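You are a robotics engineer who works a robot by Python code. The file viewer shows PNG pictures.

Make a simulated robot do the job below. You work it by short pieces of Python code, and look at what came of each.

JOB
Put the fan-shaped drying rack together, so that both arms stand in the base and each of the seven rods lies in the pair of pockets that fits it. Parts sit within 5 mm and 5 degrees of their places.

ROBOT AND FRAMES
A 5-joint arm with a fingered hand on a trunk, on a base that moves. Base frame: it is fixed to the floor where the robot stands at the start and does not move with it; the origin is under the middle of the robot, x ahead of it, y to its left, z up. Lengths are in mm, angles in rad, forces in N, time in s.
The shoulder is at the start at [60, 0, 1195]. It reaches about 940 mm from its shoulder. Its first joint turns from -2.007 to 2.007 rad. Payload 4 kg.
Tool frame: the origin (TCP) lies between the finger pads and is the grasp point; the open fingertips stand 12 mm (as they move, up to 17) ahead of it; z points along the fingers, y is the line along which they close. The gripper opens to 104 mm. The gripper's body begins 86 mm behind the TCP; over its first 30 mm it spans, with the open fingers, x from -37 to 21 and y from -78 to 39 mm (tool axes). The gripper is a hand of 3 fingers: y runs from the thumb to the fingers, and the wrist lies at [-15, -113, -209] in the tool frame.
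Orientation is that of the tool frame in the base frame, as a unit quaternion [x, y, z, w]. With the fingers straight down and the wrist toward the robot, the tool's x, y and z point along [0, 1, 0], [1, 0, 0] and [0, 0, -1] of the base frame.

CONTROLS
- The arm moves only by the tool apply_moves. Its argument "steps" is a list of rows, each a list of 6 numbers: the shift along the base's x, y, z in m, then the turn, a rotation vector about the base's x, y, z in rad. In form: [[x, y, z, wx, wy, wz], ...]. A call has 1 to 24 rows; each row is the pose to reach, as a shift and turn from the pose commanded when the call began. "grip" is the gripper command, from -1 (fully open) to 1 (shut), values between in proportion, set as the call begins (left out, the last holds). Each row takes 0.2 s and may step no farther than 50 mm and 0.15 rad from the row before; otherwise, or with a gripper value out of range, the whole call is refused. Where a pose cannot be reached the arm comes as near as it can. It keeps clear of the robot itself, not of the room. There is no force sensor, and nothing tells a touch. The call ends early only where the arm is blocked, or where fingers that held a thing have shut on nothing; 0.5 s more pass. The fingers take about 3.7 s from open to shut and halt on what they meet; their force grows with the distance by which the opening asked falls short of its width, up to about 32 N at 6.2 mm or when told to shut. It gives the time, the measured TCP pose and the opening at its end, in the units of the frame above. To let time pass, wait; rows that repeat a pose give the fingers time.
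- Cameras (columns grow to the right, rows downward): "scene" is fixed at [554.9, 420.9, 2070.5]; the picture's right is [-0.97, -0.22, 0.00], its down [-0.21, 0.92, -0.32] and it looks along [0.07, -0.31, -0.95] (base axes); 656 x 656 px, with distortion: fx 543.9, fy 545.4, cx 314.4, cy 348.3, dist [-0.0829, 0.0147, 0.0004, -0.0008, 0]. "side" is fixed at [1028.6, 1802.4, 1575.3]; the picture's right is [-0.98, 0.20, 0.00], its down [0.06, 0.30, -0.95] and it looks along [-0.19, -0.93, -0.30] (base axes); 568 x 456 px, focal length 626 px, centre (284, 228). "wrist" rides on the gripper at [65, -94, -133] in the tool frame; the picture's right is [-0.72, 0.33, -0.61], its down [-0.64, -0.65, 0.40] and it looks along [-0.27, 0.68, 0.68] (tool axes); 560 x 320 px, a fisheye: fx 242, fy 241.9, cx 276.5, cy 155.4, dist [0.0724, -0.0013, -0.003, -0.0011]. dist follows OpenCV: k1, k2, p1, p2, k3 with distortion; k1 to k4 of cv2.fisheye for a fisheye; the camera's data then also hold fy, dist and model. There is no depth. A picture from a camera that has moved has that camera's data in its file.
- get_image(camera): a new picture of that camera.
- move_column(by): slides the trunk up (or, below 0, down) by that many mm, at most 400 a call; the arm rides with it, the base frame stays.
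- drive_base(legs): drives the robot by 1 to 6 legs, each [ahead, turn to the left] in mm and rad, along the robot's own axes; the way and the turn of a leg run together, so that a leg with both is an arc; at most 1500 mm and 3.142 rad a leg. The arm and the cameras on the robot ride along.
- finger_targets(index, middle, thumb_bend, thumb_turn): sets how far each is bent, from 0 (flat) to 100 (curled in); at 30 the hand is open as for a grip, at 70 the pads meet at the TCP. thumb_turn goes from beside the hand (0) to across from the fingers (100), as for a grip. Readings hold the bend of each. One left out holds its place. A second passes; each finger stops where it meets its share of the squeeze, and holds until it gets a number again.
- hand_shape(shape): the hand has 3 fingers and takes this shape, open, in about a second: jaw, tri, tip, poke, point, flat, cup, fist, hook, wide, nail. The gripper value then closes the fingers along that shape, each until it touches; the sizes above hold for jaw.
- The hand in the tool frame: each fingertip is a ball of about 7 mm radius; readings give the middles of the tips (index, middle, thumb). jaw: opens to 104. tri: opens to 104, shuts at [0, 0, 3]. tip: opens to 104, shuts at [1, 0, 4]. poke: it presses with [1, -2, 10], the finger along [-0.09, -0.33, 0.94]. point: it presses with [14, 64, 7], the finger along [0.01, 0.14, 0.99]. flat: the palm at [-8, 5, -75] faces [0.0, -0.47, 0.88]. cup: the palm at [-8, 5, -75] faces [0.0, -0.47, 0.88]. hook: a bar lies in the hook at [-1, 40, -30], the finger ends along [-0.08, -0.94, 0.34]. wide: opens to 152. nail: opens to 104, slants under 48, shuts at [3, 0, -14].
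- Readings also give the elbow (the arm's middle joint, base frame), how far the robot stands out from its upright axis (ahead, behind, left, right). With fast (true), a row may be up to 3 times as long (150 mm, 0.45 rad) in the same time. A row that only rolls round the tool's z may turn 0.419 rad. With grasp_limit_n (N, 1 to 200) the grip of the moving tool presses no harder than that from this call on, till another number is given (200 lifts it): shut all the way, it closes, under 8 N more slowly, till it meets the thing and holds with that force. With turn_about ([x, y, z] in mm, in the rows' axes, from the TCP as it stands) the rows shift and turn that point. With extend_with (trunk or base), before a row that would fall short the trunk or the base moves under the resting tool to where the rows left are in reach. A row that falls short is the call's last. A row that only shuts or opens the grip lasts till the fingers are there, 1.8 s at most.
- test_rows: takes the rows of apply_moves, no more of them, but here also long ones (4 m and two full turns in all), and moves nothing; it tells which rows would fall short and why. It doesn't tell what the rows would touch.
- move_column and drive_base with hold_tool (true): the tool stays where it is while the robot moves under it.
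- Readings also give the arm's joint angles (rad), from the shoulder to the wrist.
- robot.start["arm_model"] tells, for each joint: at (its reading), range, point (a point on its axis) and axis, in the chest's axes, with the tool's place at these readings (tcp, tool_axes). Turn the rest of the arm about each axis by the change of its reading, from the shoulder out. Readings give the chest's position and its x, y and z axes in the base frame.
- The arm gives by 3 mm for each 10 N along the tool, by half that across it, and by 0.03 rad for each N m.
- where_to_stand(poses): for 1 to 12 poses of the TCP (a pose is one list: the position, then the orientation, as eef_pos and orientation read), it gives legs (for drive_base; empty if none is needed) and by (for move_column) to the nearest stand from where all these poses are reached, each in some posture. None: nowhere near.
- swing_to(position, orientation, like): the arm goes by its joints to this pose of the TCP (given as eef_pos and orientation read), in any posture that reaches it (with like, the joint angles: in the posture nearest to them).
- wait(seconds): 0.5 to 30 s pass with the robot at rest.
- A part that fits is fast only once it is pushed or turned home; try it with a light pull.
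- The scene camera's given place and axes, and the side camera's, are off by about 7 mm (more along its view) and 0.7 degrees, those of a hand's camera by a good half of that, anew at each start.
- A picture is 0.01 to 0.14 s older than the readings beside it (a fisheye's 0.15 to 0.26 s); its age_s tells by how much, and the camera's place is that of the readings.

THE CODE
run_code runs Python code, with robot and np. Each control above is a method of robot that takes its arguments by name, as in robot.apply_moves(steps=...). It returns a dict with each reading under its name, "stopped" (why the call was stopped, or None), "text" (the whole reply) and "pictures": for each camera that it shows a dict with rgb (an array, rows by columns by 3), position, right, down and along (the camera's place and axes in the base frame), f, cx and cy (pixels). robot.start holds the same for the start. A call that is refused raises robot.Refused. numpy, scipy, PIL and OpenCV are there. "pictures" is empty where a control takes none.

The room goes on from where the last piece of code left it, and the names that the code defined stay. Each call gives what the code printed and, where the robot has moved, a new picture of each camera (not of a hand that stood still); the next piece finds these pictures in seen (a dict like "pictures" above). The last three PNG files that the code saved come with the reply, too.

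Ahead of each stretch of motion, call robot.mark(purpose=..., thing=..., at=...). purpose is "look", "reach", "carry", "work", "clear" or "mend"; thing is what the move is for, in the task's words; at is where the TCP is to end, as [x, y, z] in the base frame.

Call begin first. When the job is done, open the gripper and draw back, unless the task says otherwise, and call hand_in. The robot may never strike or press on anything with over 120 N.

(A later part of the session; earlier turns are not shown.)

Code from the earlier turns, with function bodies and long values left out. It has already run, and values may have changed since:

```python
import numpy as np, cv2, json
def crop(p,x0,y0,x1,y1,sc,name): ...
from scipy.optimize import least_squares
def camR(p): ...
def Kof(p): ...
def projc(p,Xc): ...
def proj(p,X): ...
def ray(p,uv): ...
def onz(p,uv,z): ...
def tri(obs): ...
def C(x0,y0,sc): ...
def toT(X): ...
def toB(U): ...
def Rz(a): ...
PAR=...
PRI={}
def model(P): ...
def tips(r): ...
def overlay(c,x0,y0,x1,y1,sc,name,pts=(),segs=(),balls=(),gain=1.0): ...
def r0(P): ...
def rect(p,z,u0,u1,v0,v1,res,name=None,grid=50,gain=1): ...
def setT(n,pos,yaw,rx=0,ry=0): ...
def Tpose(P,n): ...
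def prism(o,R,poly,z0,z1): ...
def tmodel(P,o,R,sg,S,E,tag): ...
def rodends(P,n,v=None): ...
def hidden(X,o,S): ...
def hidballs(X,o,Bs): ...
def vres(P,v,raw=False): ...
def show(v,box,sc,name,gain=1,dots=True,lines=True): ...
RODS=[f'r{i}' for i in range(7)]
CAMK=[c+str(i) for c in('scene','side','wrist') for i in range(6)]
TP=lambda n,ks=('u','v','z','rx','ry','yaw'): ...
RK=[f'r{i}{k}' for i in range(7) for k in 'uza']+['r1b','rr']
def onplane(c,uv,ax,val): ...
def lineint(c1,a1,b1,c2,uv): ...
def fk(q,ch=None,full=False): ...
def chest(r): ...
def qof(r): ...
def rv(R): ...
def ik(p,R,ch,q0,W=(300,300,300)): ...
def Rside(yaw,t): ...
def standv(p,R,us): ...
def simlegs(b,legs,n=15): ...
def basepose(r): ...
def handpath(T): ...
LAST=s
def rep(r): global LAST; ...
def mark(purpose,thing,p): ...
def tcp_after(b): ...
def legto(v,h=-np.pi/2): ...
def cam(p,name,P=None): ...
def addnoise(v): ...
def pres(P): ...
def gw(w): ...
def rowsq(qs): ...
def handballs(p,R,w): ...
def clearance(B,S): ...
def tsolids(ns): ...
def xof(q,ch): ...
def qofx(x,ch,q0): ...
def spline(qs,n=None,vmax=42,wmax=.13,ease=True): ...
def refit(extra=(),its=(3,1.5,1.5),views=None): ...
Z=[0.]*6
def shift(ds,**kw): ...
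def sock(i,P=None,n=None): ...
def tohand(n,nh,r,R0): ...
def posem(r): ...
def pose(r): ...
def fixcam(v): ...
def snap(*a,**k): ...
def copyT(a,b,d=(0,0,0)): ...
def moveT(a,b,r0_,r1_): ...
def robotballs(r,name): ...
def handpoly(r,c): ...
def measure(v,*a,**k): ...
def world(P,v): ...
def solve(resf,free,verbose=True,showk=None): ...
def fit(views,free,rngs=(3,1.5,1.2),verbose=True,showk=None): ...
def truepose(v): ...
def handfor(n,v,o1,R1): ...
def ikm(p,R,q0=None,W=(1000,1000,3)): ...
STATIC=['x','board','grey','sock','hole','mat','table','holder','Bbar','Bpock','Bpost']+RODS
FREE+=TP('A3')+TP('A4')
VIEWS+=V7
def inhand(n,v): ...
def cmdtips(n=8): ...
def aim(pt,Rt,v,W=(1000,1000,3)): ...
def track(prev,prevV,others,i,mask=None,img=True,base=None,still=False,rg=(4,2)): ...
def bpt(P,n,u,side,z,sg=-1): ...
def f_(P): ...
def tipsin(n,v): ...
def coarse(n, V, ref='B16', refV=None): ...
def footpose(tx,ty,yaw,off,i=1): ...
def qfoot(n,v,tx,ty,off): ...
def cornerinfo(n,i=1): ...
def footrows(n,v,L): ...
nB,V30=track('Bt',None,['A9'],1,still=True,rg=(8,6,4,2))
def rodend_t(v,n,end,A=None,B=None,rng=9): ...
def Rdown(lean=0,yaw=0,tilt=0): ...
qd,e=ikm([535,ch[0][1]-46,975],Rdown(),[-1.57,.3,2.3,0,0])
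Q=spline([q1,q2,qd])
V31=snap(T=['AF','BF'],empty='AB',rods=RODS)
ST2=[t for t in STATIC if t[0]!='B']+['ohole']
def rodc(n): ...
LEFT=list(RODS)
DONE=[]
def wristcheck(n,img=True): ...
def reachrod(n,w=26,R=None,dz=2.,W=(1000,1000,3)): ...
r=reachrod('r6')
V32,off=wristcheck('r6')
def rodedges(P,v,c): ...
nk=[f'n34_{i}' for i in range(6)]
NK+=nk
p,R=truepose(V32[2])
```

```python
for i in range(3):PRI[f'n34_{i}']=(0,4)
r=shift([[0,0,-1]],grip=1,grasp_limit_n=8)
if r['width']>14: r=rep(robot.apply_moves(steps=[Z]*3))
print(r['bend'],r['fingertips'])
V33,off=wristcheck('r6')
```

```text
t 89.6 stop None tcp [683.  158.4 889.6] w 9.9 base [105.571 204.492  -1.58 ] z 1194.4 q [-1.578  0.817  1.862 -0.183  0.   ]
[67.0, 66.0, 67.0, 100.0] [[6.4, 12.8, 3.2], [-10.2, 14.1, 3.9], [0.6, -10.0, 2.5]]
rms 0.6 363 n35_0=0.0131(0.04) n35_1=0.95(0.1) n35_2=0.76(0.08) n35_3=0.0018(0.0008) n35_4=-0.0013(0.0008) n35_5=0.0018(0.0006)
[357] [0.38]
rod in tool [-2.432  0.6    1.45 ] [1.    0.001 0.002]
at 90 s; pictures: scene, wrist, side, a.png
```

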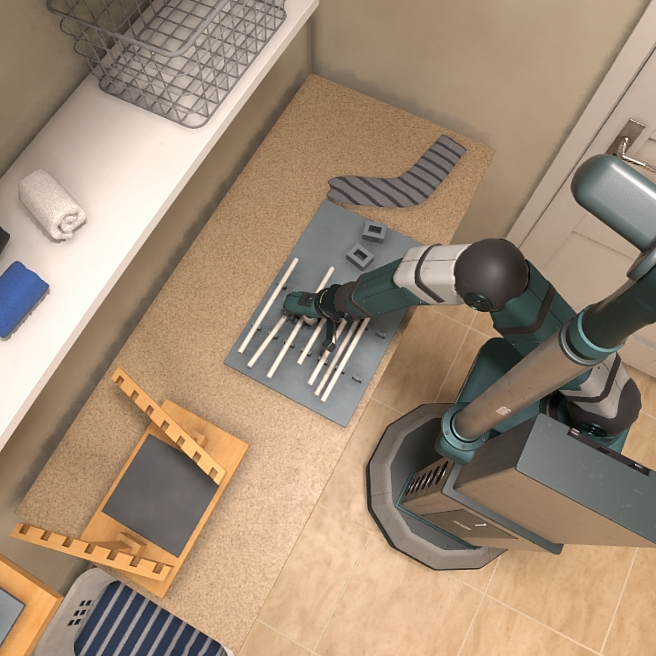

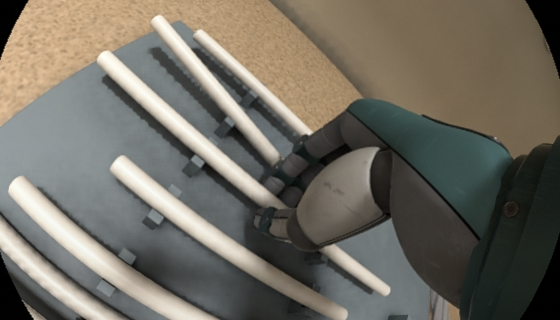

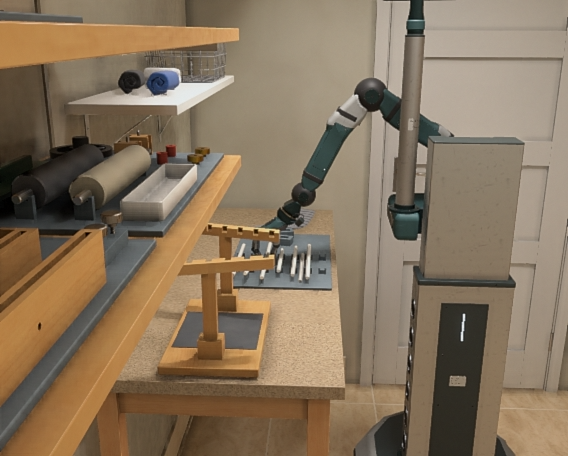

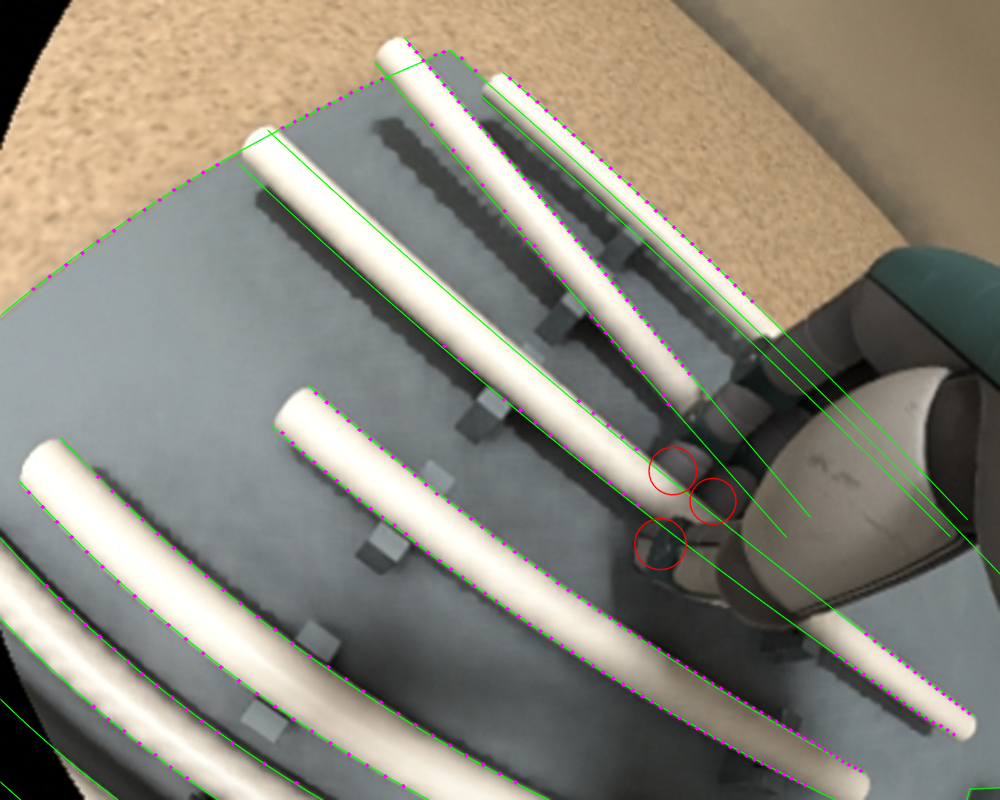

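```python
def pocket(k):
    out=[]
    for n,sg in(('BF',-1),('AF',1)):
        o,R=Tpose(PAR,n);out.append(o+R@[40*(k-3),sg*10*(k-3),PAR['H']-6])
    return np.array(out)
NR=[0]
def setrod(n,m,d): PAR.update({n+'u':float(m[0]),n+'v':float(m[1]),n+'z':float(m[2]),n+'a':float(d[0]/d[1]),n+'b':float(d[2]/d[1])})
def roddir(n): A,B=rodends(PAR,n);return (B-A)/np.linalg.norm(B-A)
ALLST=['x','board','grey','sock','hole','mat','table','holder','ohole']+[a+b for a in 'AB' for b in('bar','pock','post','tip')]
def trackrod(prev,prevV,img=True,still=False,rg=(7,4,2),box=None):
    NR[0]+=1;n=prev[:2]+'_%d'%NR[0];V=snap(T=['AF','BF'],empty='AB',rods=[n]+LEFT+DONE,ends=True);nk=addnoise(V[2]);del NK[-6:]
    for k in nk: PRI[k]=(0,.8 if int(k[-1])<3 else .003)
    for v in V[:2]:v['skip']=ALLST+LEFT+DONE
    V[1]['mask']=[(0,0,202,252),(0,0,186,275),(0,0,212,236),(0,0,224,215),(0,0,236,190),(0,0,243,175)];V[1]['ends']=False
    V[2]['skip']=['x','table',n];fit([V[2]],nk,(3,1.5),verbose=False)
    p1,R1=truepose(V[2])
    if still:setrod(n,rodc(prev),roddir(prev))
    else:
        p0,R0=truepose(prevV[2]);M=R1@R0.T;setrod(n,p1+M@(rodc(prev)-p0),M@roddir(prev))
    K=[n+k for k in 'uvzab']
    for k in K:PRI[k]=(PAR[k],3 if k[-1] in 'uvz' else .05)
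    V[2]['skip']=ALLST+LEFT+DONE;fit([V[2]],K,rg,verbose=False);V[2]['skip']=['x','table']
    fit(V,K+nk,(2.5,1.5,1.2));p,R=truepose(V[2]);print('in tool',R.T@(rodc(n)-p),R.T@roddir(n),'ends-pockets',(np.array(rodends(PAR,n))-pocket(int(n[1]))).round(1).tolist())
    if img:
        show(V[2],(30,0,450,320),2.5,'a.png');q=proj(cam(V[0]['p'],'scene'),rodc(n))[0].astype(int);x0=max(0,q[0]-90);y0=min(q[1]-100,456);show(V[0],(x0,y0,x0+180,y0+200),5,'b.png')
    return n,V
def liftrod(k,lean=0,hold=2,z=30):
    p,R=pose(LAST);g=pocket(k).mean(0);Rc=Rdown(lean);sh=chest(LAST)[0]+60*chest(LAST)[1][:,0]
    qc,e=ikm([g[0],sh[1]+15,g[2]+z],Rc);print(qc,e)
    q1,_=ikm(p+[0,0,35],R);Q=spline([q1,qc],vmax=40)
    Q=[ikm(p+[0,0,5],R)[0]]+list(Q)+[Q[-1]]*hold
    return rep(robot.apply_moves(steps=rowsq(Q)))
print([pocket(k).round(1).tolist() for k in(0,3,6)])
LEFT.remove('r6');mark('carry','longest rod',pocket(6).mean(0)+[0,0,2])
r=liftrod(6,np.radians(8));print(r['bend'],r['fingertips'])
nR,V34=trackrod('r6',V33)
```

```text
[[[636.8, 544.9, 1101.6], [636.3, 734.4, 1102.0]], [[756.9, 515.2, 1101.8], [756.0, 765.7, 1102.2]], [[876.9, 485.6, 1102.1], [875.7, 796.9, 1102.4]]]
[-1.58   0.85   1.014  0.492 -0.   ] [ 0.  0. -0. -0.  0. -0.]
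t 92.7 stop None tcp [ 875.7  159.5 1132.2] w 8.5 base [105.378 204.44   -1.58 ] z 1194.4 q [-1.58   0.85   1.014  0.494 -0.003]
[67.0, 67.0, 68.0, 100.0] [[6.1, 11.4, 4.4], [-11.1, 12.0, 2.6], [0.6, -10.0, 2.5]]
Traceback (most recent call last):
  File "code20", line 48, in measure
    _measure(v,*a,**k)
    ~~~~~~~~^^^^^^^^^^
  File "code7", line 98, in measure
    c=cam(v['p'],v['n']);S,E=world(PAR,v);nE=len(E);E=E+rodedges(PAR,v,c);o=c['position']
                                                        ~~~~~~~~^^^^^^^^^
  File "code60", line 6, in rodedges
    A,B=rodends(P,n,v);d=(B-A)/np.linalg.norm(B-A);w=A-c['position'];w-=d*(w@d);w/=np.linalg.norm(w);e=np.cross(d,w)
        ~~~~~~~^^^^^^^
  File "code7", line 60, in rodends
    m=np.array([P[n+'u'],P[n+'v'],P[n+'z']]);d=np.array([P[n+'a'],1,P[n+'b']]);d/=np.linalg.norm(d)
                ~^^^^^^^
KeyError: 'r6_1u'
at 93 s; pictures: scene, wrist, side
```

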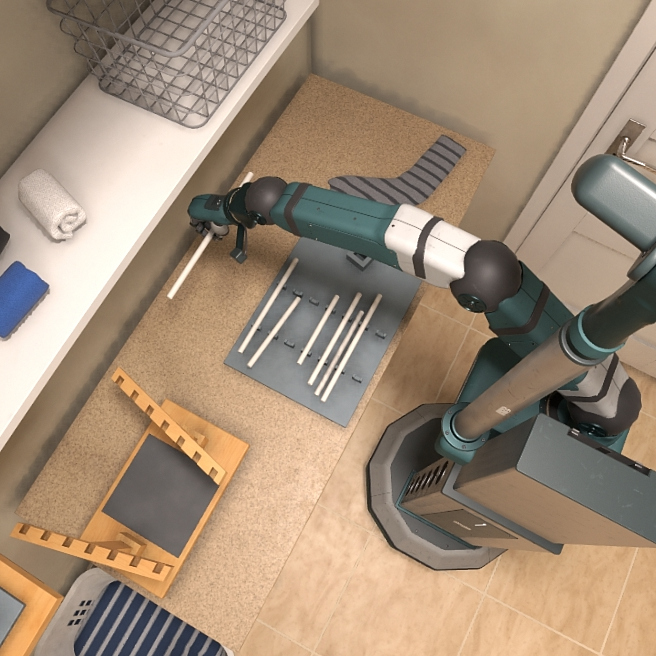

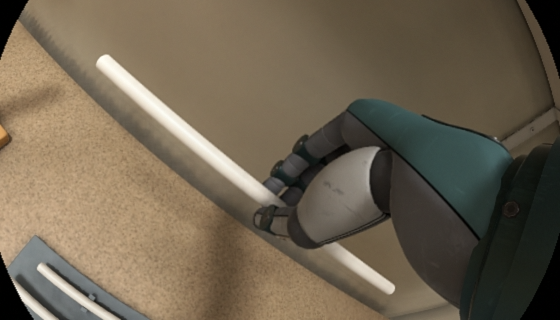

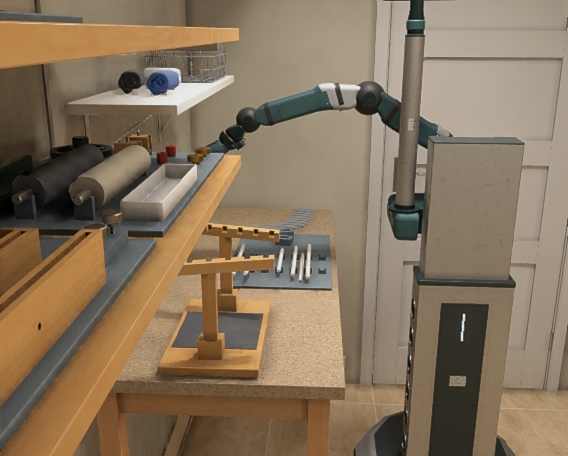

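```python
def trackrod(prev,prevV,img=True,still=False,rg=(7,4,2),box=None):
    NR[0]+=1;n=prev[:2]+'_%d'%NR[0];V=snap(T=['AF','BF'],empty='AB',rods=[n]+LEFT+DONE,ends=True);nk=addnoise(V[2]);del NK[-6:]
    for k in nk: PRI[k]=(0,.8 if int(k[-1])<3 else .003)
    for v in V[:2]:v['skip']=ALLST+LEFT+DONE
    V[1]['mask']=[(0,0,202,252),(0,0,186,275),(0,0,212,236),(0,0,224,215),(0,0,236,190),(0,0,243,175)];V[1]['ends']=False
    def init():
        p1,R1=truepose(V[2])
        if still:setrod(n,rodc(prev),roddir(prev))
        else:
            p0,R0=truepose(prevV[2]);M=R1@R0.T;setrod(n,p1+M@(rodc(prev)-p0),M@roddir(prev))
    init();V[2]['skip']=['x','table',n];fit([V[2]],nk,(3,1.5),verbose=False);init()
    K=[n+k for k in 'uvzab']
    for k in K:PRI[k]=(PAR[k],3 if k[-1] in 'uvz' else .05)
    V[2]['skip']=ALLST+LEFT+DONE;fit([V[2]],K,rg,verbose=False);V[2]['skip']=['x','table']
    fit(V,K+nk,(2.5,1.5,1.2));p,R=truepose(V[2]);print('in tool',R.T@(rodc(n)-p),R.T@roddir(n),'ends-pockets',(np.array(rodends(PAR,n))-pocket(int(n[1]))).round(1).tolist())
    if img:
        show(V[2],(30,0,450,320),2.5,'a.png');q=proj(cam(V[0]['p'],'scene'),rodc(n))[0].astype(int);x0=max(0,q[0]-90);y0=min(q[1]-100,456);show(V[0],(x0,y0,x0+180,y0+200),5,'b.png')
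    return n,V
V33[2]['ends']=True;V33[2]['skip']=['x','table','r6'];VIEWS.append(V33[2]);NK+=[f'n35_{i}' for i in range(6)]
for i in range(6):PRI[f'n35_{i}']=(0,.7 if i<3 else .002)
for k in NK:
    if PRI[k][1]<=.001:PRI[k]=(0,.002)
    elif PRI[k][1]==.5:PRI[k]=(0,.8)
fit(VIEWS,FREE+NK,(1.5,1.2),showk=RK+['rb']+[f'r{i}v' for i in range(7)]+CAMK+NK[-12:]+'bu bv byaw sz sv mz H kp kW ke'.split())
fit(V31[:2],TP('AF')+TP('BF'),(1.5,1.2))
nR,V34=trackrod('r6',V33)
```

```text
rms 0.44 9036 scene0=2.68(0.8) scene1=-8.44(0.8) scene2=4.72(0.8) scene3=0.0029(0.0007) scene4=0.0113(0.0006) scene5=0.0028(0.0006) side0=1.46(1) side1=-1.82(0.9) side2=3.82(1) side3=-0.0024(0.0004) side4=-0.0009(0.0006) side5=0.0027(0.0007) wrist0=1.15(0.3) wrist1=-0.36(0.4) wrist2=5.23(0.5) wrist3=-0.0014(0.0007) wrist4=0.0093(0.0008) wrist5=-0.0006(0.0008) bu=756.32(0.5) bv=640.45(0.4) byaw=0.0017(0.0008) sv=125.17(0.1) sz=928.62(0.5) mz=867.09(0.5) H=222.57(0.3) kW=6.51(0.04) kp=40.01(0.03) ke=2.78(0.1) r0u=639.67(0.4) r0z=888.93(0.5) r0a=0.0017(0.0009) r1u=727.45(0.4) r1z=888.08(0.5) r1a=0.0583(0.003) r2u=572.31(0.4) r2z=874.52(0.5) r2a=0.0027(0.001) r3u=595.69(0.4) r3z=888.77(0.5) r3a=0.0014(0.0008) r4u=771.86(0.4) r4z=888.79(0.5) r4a=0.0010(0.001) r5u=551.79(0.4) r5z=888.27(0.5) r5a=0.0019(0.0009) r6u=683.60(0.4) r6z=888.78(0.5) r6a=0.0009(0.0009) r1b=0.1346(0.003) rr=6.05(0.02) rb=-0.2837(0.02) r0v=157.13(0.3) r1v=208.45(0.3) r2v=179.61(0.3) r3v=156.88(0.3) r4v=156.98(0.3) r5v=157.65(0.3) r6v=156.90(0.3) n34_0=-1.19(0.4) n34_1=1.92(0.4) n34_2=3.34(0.4) n34_3=0.0010(0.001) n34_4=0.0000(0.001) n34_5=0.0023(0.0009) n35_0=-0.2085(0.4) n35_1=1.01(0.4) n35_2=0.78(0.4) n35_3=0.0017(0.0009) n35_4=0.0000(0.001) n35_5=0.0008(0.0009)
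[1599, 627, 360, 88, 1066, 374, 297, 195, 61, 446, 124, 126, 527, 126, 96, 632, 363, 280, 718, 420, 318] [0.23, 0.26, 0.22, 0.31, 0.22, 0.26, 0.27, 0.18, 0.31, 0.33, 0.16, 0.24, 0.34, 0.17, 0.22, 0.27, 0.27, 0.23, 0.33, 0.28, 0.29]
rms 0.38 366 AFu=756.31(0.2) AFv=765.46(0.4) AFz=885.75(0.1) AFrx=0.0002(0.002) AFry=-0.0019(0.001) AFyaw=0.0103(0.001) BFu=757.24(0.3) BFv=514.90(0.6) BFz=885.37(0.2) BFrx=-0.0004(0.003) BFry=-0.0020(0.002) BFyaw=0.0025(0.001)
[198, 168] [0.14, 0.2]
rms 0.62 225 r6_2u=877.99(0.3) r6_2v=158.81(1) r6_2z=1129.89(0.8) r6_2a=0.0059(0.004) r6_2b=-0.0306(0.005) n37_0=-0.38(0.4) n37_1=0.98(0.6) n37_2=-1.50(0.6) n37_3=0.0018(0.002) n37_4=-0.0028(0.002) n37_5=0.0014(0.001)
[53, 0, 161] [0.14, 0.41]
in tool [-1.648  2.542  1.133] [0.999 0.005 0.031] ends-pockets [[0.2, -481.4, 32.4], [3.3, -482.9, 22.6]]
at 93 s; pictures: a.png, b.png
```

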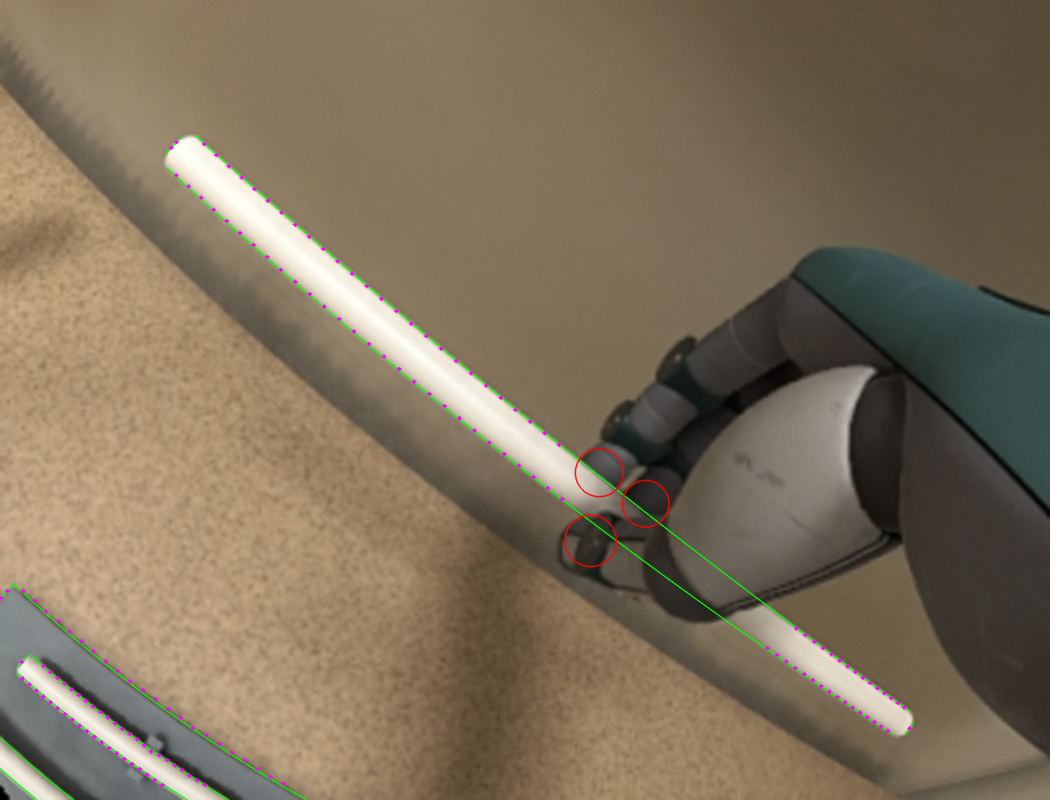

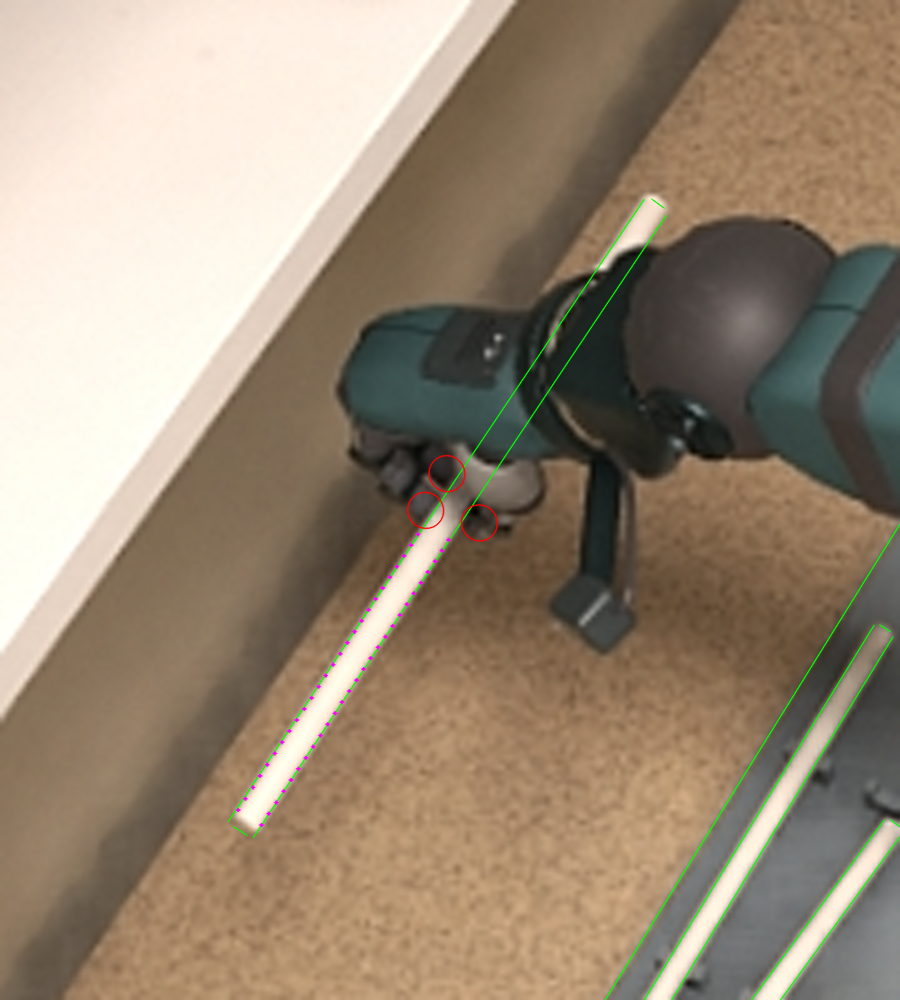

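```python
def rodq(n,v,tgt,ch=None,lean=0,wt=1.,freev=False):
    # joints that put the held rod's ends on tgt (2x3); wt weighs the level against the yaw
    p1,R1=truepose(v);p0,R0=fk(qof(v['r']),chest(v['r']));E=(np.array(rodends(PAR,n))-p1)@R0;dp=p1-p0;ch=ch or chest(LAST)
    def f(x):
        c=(ch[0]+[0,x[5] if freev else 0,0],ch[1]);p,R=fk(x[:5],c);e=p+dp+E@R.T-tgt;d=(e[1]-e[0])/2
        return np.r_[e.mean(0)*10,d[0]*10,d[2]*wt,(x[1]+x[2]+x[3]-(2.496-lean))*300]
    r=least_squares(f,np.r_[qof(LAST),0] if freev else qof(LAST));return r.x,r.fun/[10,10,10,10,wt,300]
LEAN=np.radians(8)
def standfor(n,v,lean,z):
    k=int(n[1]);b=simlegs(basepose(LAST),[legto(686)])[-1];ch=(np.array([b[0],686,chest(LAST)[0][2]]),Rz(-np.pi/2))
    x,e=rodq(n,v,pocket(k)+[0,0,z],ch,lean,freev=True);return 686+x[5],x[:5]
vs,qc=standfor(nR,V34[2],LEAN,32);print(vs,qc)
r=rep(robot.apply_moves(steps=rowsq(spline([qc],n=3,ease=False))))
r=rep(robot.drive_base(legs=[legto(vs)]))
nR,V35=trackrod(nR,V34)
```

```text
652.8336248649587 [-1.613  0.831  1.037  0.488  0.042]
t 93.7 stop None tcp [ 872.5  184.9 1136. ] w 8.0 base [105.693 204.421  -1.58 ] z 1194.4 q [-1.611  0.834  1.033  0.49   0.042]
t 96.2 stop None tcp [ 873.7  642.9 1137.5] w 8.0 base [106.364 650.494  -1.564] z 1195.1 q [-1.611  0.834  1.031  0.49   0.04 ]
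rms 0.53 385 r6_3u=875.14(0.2) r6_3v=639.46(0.4) r6_3z=1136.19(0.2) r6_3a=-0.0157(0.002) r6_3b=0.0033(0.003) n38_0=-0.49(0.1) n38_1=-0.1933(0.1) n38_2=-1.07(0.2) n38_3=-0.0002(0.0006) n38_4=0.0003(0.0004) n38_5=-0.0002(0.0006)
[78, 0, 296] [0.31, 0.35]
in tool [-3.251  1.796  0.365] [ 1.    -0.001  0.024] ends-pockets [[0.7, -0.8, 33.5], [-2.9, -2.2, 34.1]]
at 96 s; pictures: scene, wrist, side, a.png, b.png
```

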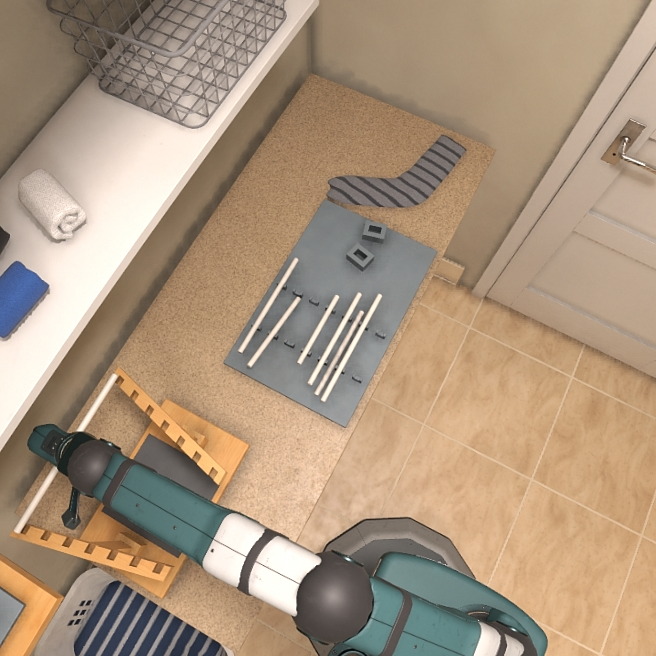

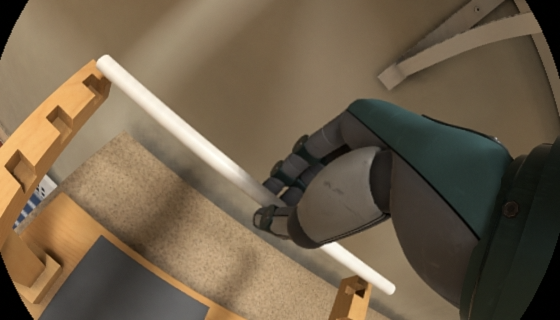

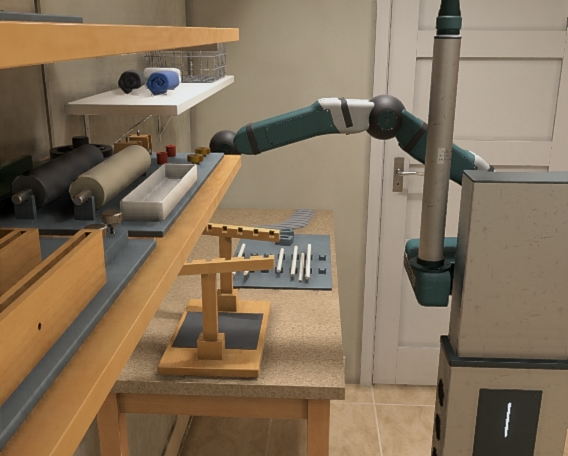

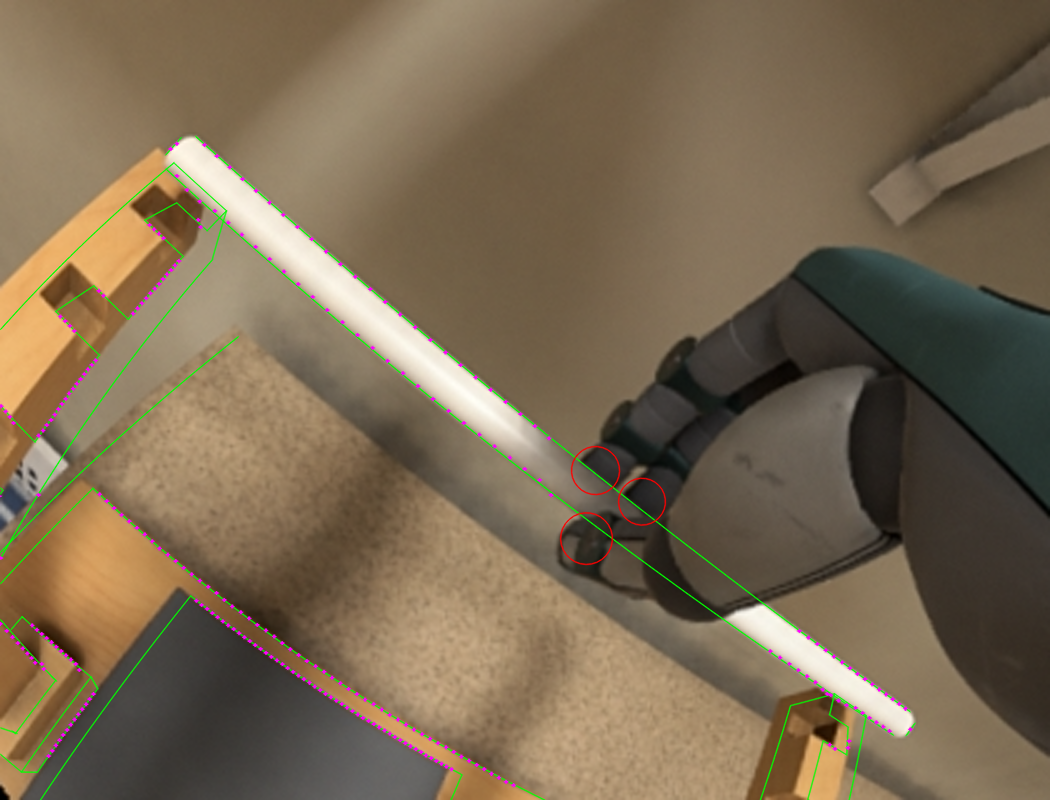

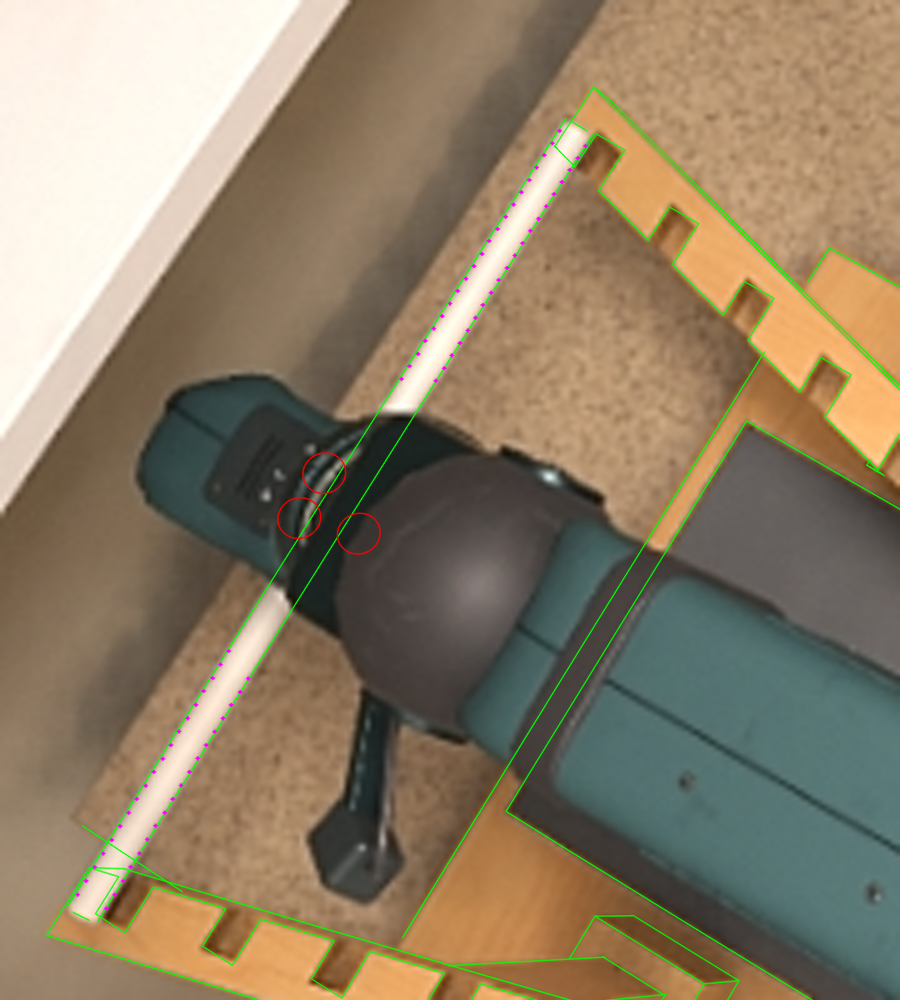

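```python
def hover(n,v,lean,z=16):
    k=int(n[1]);q,e=rodq(n,v,pocket(k)+[0,0,z],lean=lean);print(q,e)
    q,e=rodq(n,v,pocket(k)+[0,0,z+abs(e[4])],lean=lean)
    rows=rowsq(spline([q],n=3,ease=False));return rep(robot.apply_moves(steps=rows+rows[-1:]*2))
r=hover(nR,V35[2],LEAN)
nR,V36=trackrod(nR,V35)
```

```text
[-1.612  0.854  1.046  0.456  0.058] [ 0.    -0.004  0.    -0.021  2.243  0.   ]
t 97.3 stop None tcp [ 875.2  643.  1120.8] w 8.0 base [106.688 648.51   -1.564] z 1194.5 q [-1.613  0.855  1.038  0.468  0.054]
rms 0.47 555 r6_4u=876.44(0.2) r6_4v=640.88(0.4) r6_4z=1120.39(0.2) r6_4a=-0.0050(0.002) r6_4b=0.0090(0.002) n39_0=-0.99(0.06) n39_1=0.44(0.06) n39_2=0.2734(0.06) n39_3=-0.0003(0.0004) n39_4=-0.0010(0.0004) n39_5=0.0017(0.0004)
[80, 0, 464] [0.28, 0.29]
in tool [-2.606  2.14   0.872] [1.    0.003 0.029] ends-pockets [[0.3, 0.6, 16.8], [0.1, -0.8, 19.2]]
at 97 s; pictures: scene, wrist, side, a.png, b.png
```

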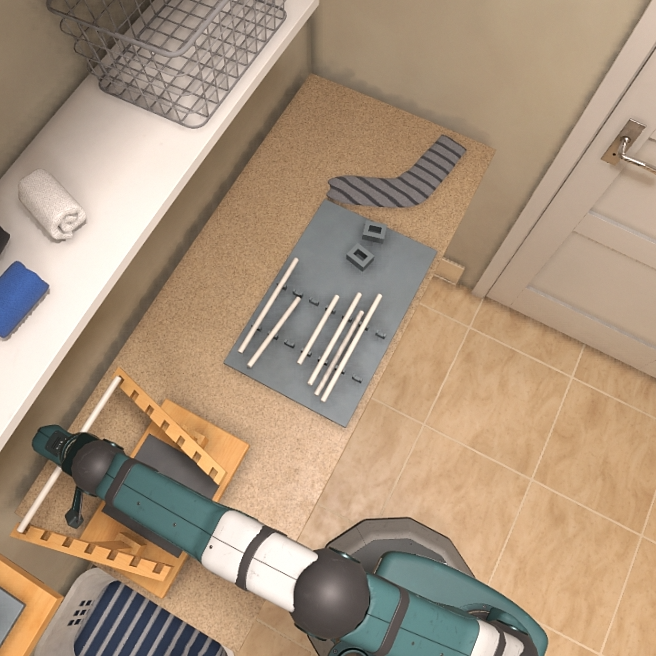

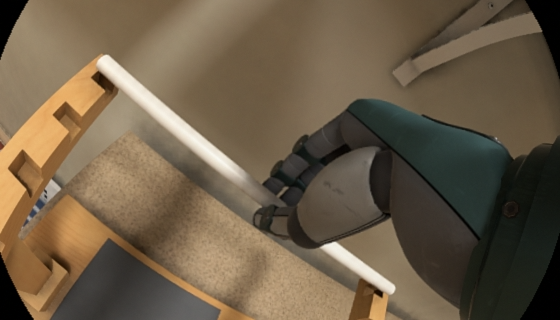

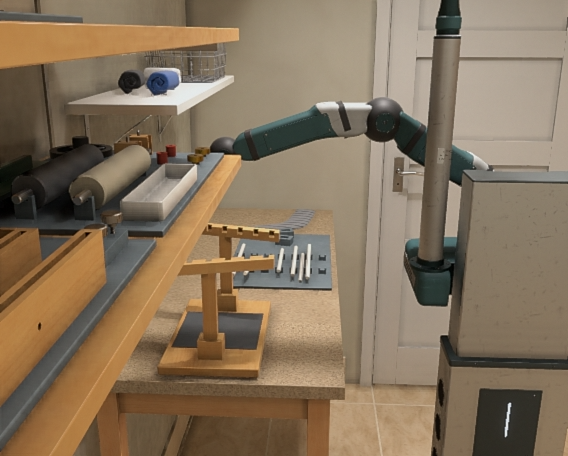

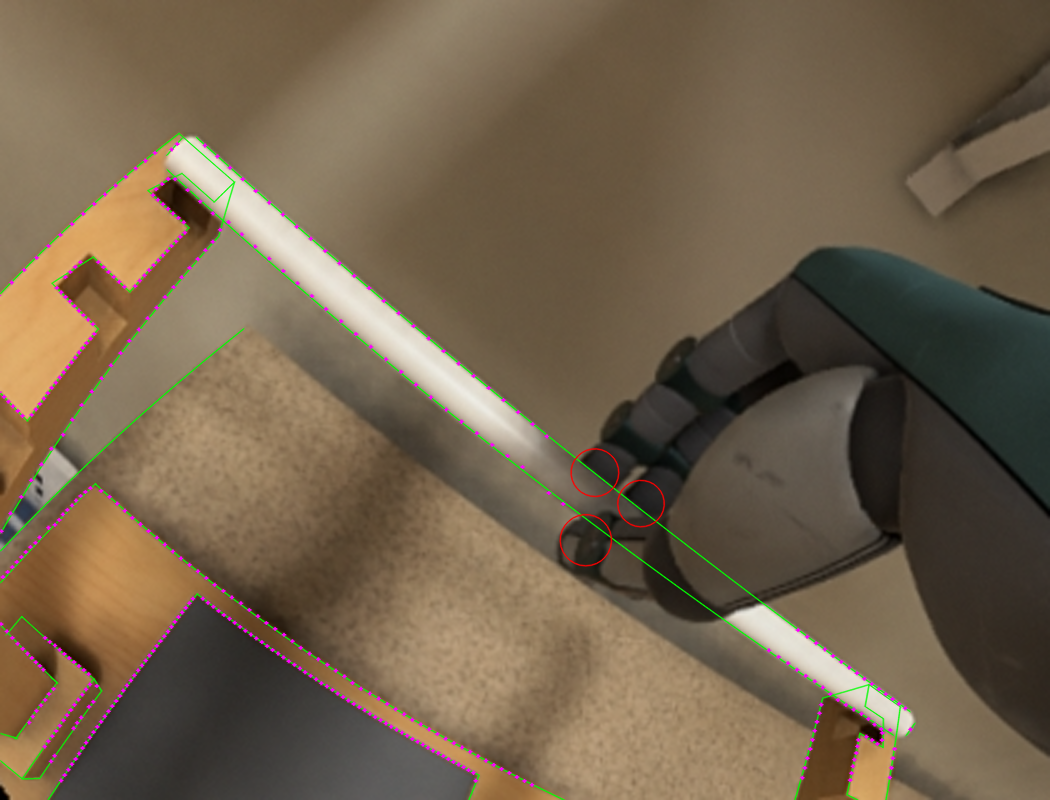

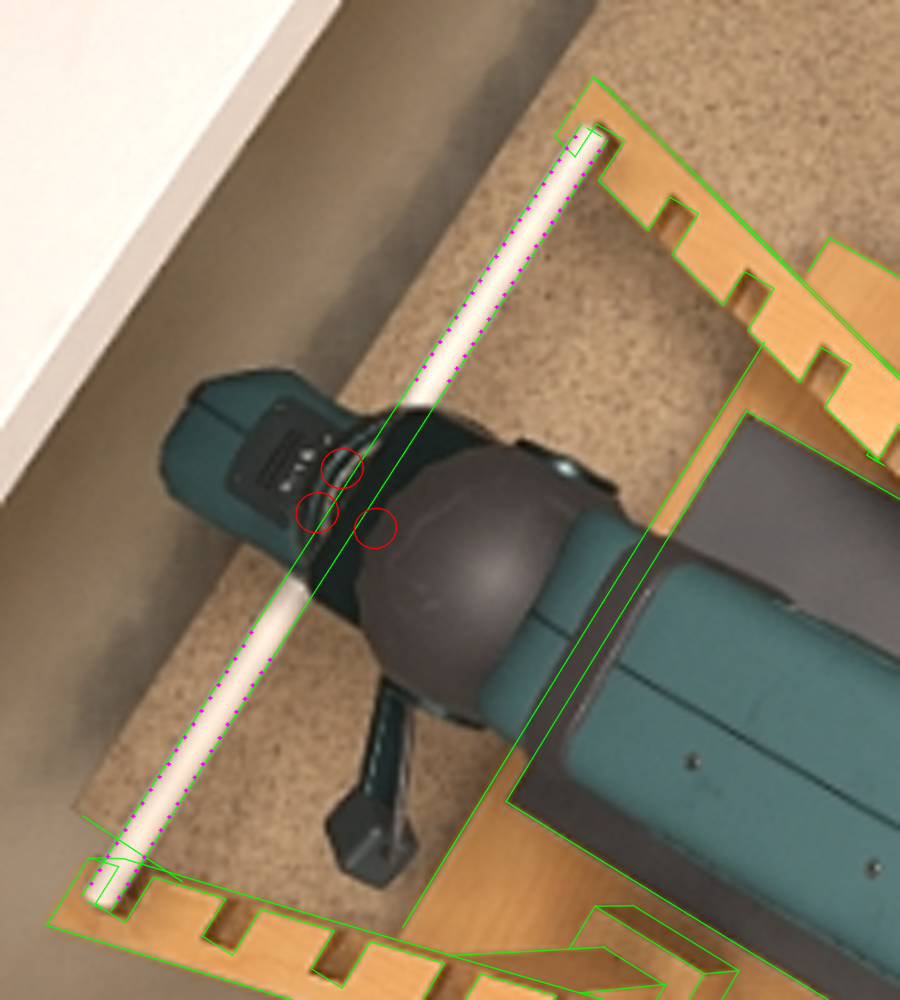

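```python
def lower(n,v,lean,zend=.3):
    k=int(n[1]);e=np.array(rodends(PAR,n))-pocket(k);z0=e[:,2].mean()
    rows=rowsq([rodq(n,v,pocket(k)+[0,0,z],lean=lean)[0] for z in(z0-3,z0*.55,z0*.3,zend+1.8,zend)])
    return rep(robot.apply_moves(steps=rows+rows[-1:]))
r=lower(nR,V36[2],LEAN)
nR,V37=trackrod(nR,V36)
```

```text
t 98.6 stop None tcp [ 875.1  642.9 1104.1] w 8.0 base [106.714 648.414  -1.564] z 1194.5 q [-1.613  0.864  1.073  0.414  0.056]
rms 0.49 550 r6_5u=874.57(0.2) r6_5v=638.68(0.4) r6_5z=1106.78(0.2) r6_5a=-0.0081(0.002) r6_5b=0.0158(0.002) n40_0=-0.2497(0.04) n40_1=0.94(0.05) n40_2=0.67(0.05) n40_3=0.0003(0.0003) n40_4=0.0016(0.0003) n40_5=0.0009(0.0004)
[72, 0, 467] [0.37, 0.28]
in tool [-5.096 -0.056 -2.208] [ 1.    -0.001  0.024] ends-pockets [[-1.1, -1.6, 2.1], [-2.3, -3.0, 6.7]]
at 99 s; pictures: scene, wrist, side, a.png, b.png
```

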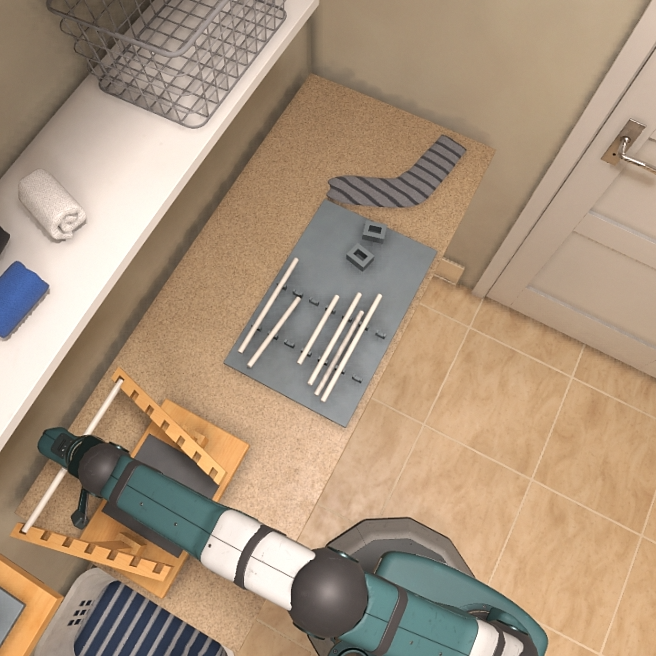

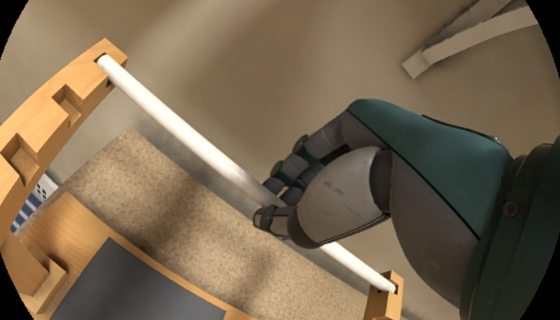

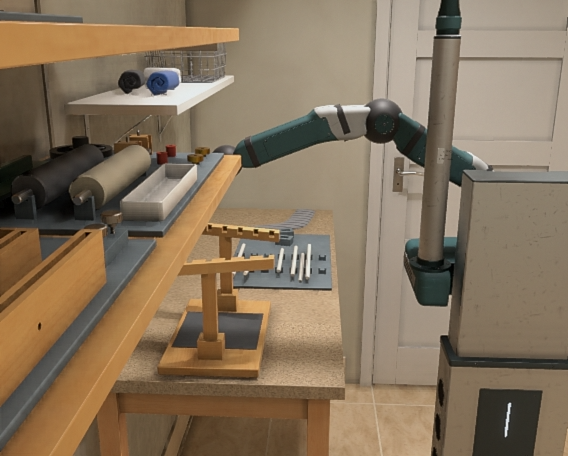

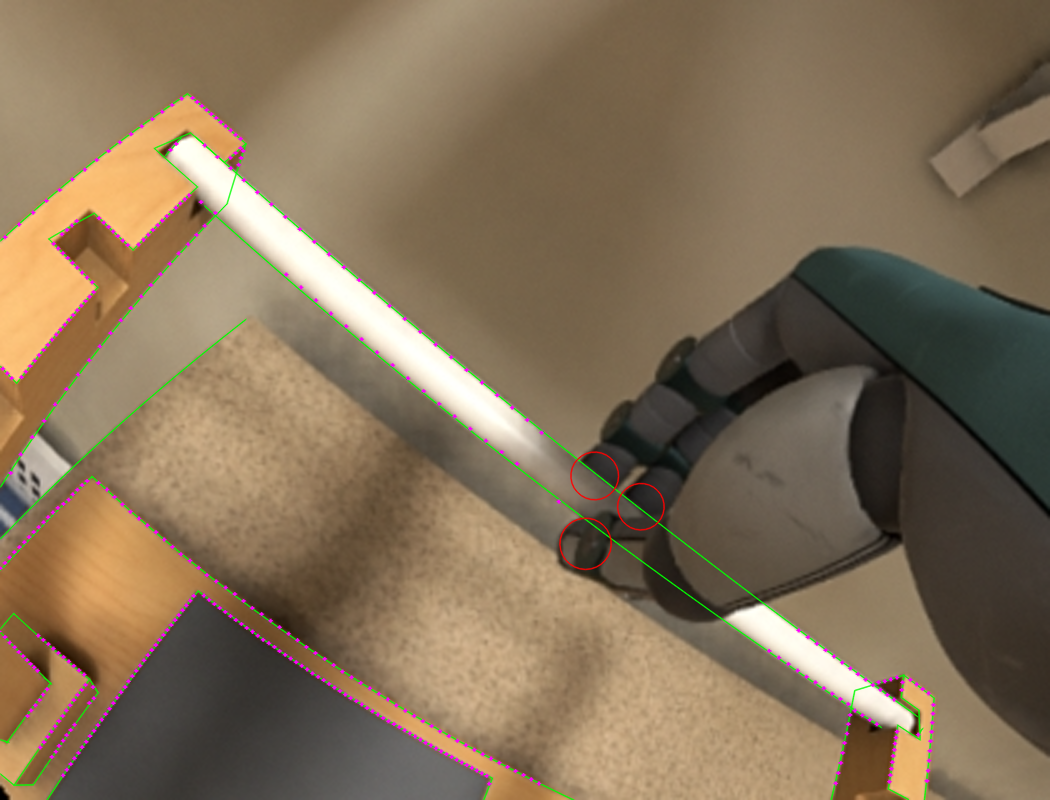

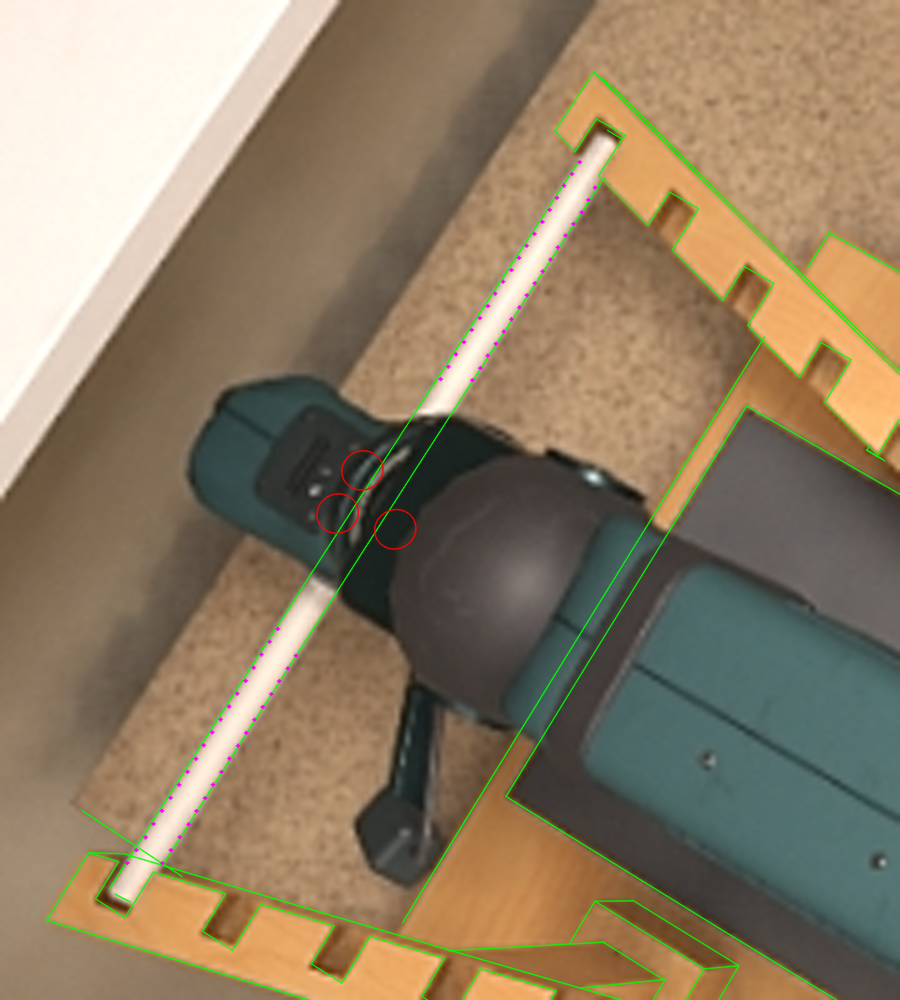

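```python
NAME={k:f'{190+20*k} mm rod' for k in range(7)};NAME[6]='longest rod';NAME[0]='shortest rod'
def release(k,dz=-1.2,w=26):
    mark('clear',NAME[k],pose(LAST)[0]+[0,0,33])
    shift([[0,0,dz]],grip=gw(w))
    if LAST['width']<w-5: rep(robot.apply_moves(steps=[Z]*3))
    assert LAST['width']>w-5
    shift([[0,0,z] for z in(6,18,30,35)])
    n=f'r{k}F';P_=pocket(k);setrod(n,P_.mean(0),P_[1]-P_[0]);DONE.append(n)
def checkrack(img=True):
    V=snap(('scene','side'),T=['AF','BF'],rods=list(DONE),ends=False)
    for v in V:v['skip']=ST2[:8]+['ohole']
    V[1]['mask']=[(0,0,202,252),(0,0,186,275),(0,0,212,236),(0,0,194,263),(0,0,207,244)]
    K=[n+k for n in DONE for k in 'ua']
    fit(V,TP('AF')+TP('BF')+K,(1.5,1.2),showk=TP('AF')+TP('BF'))
    for n in DONE:
        k=int(n[1]);P_=pocket(k);A,B=rodends(PAR,n);up=np.array([-1.5,0,4.]);a=rodend_t(V[0],n,0,A+up,B+up,rng=3)[0]-up;b=rodend_t(V[0],n,1,A+up,B+up,rng=3)[0]-up
        print(n,'du',(np.array([A,B])-P_)[:,0].round(1),'dv',round((a[1]+b[1])/2-P_[:,1].mean(),1),'len',round(b[1]-a[1],1))
    if img:crop(V[0]['p'],0,355,250,605,4,'c.png')
    return V
release(6)
mark('reach',NAME[5],rodc('r5')+[0,0,2])
r=rep(robot.drive_base(legs=[legto(203)]))
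Vc=checkrack()
```

```text
t 99.3 stop None tcp [ 874.9  643.  1102.1] w 12.1 base [106.618 648.388  -1.564] z 1194.5 q [-1.613  0.867  1.073  0.414  0.056]
t 100.0 stop None tcp [ 874.9  643.  1102.1] w 28.0 base [106.618 648.388  -1.564] z 1194.5 q [-1.613  0.867  1.073  0.414  0.056]
t 101.3 stop None tcp [ 874.9  641.5 1135.3] w 28.0 base [106.618 648.388  -1.564] z 1194.5 q [-1.611  0.838  1.03   0.487  0.056]
t 104.2 stop None tcp [ 876.   196.2 1137.4] w 28.0 base [107.848 207.586  -1.572] z 1194.6 q [-1.613  0.834  1.031  0.487  0.056]
rms 0.4 480 AFu=756.29(0.2) AFv=765.45(0.4) AFz=885.77(0.1) AFrx=0.0002(0.002) AFry=-0.0017(0.001) AFyaw=0.0100(0.001) BFu=757.30(0.3) BFv=514.84(0.6) BFz=885.44(0.2) BFrx=-0.0005(0.003) BFry=-0.0021(0.002) BFyaw=0.0026(0.001)
[309, 171] [0.2, 0.19]
r6F du [ 0.1 -0.8] dv -0.2 len 309.4
at 104 s; pictures: scene, wrist, side, c.png
```

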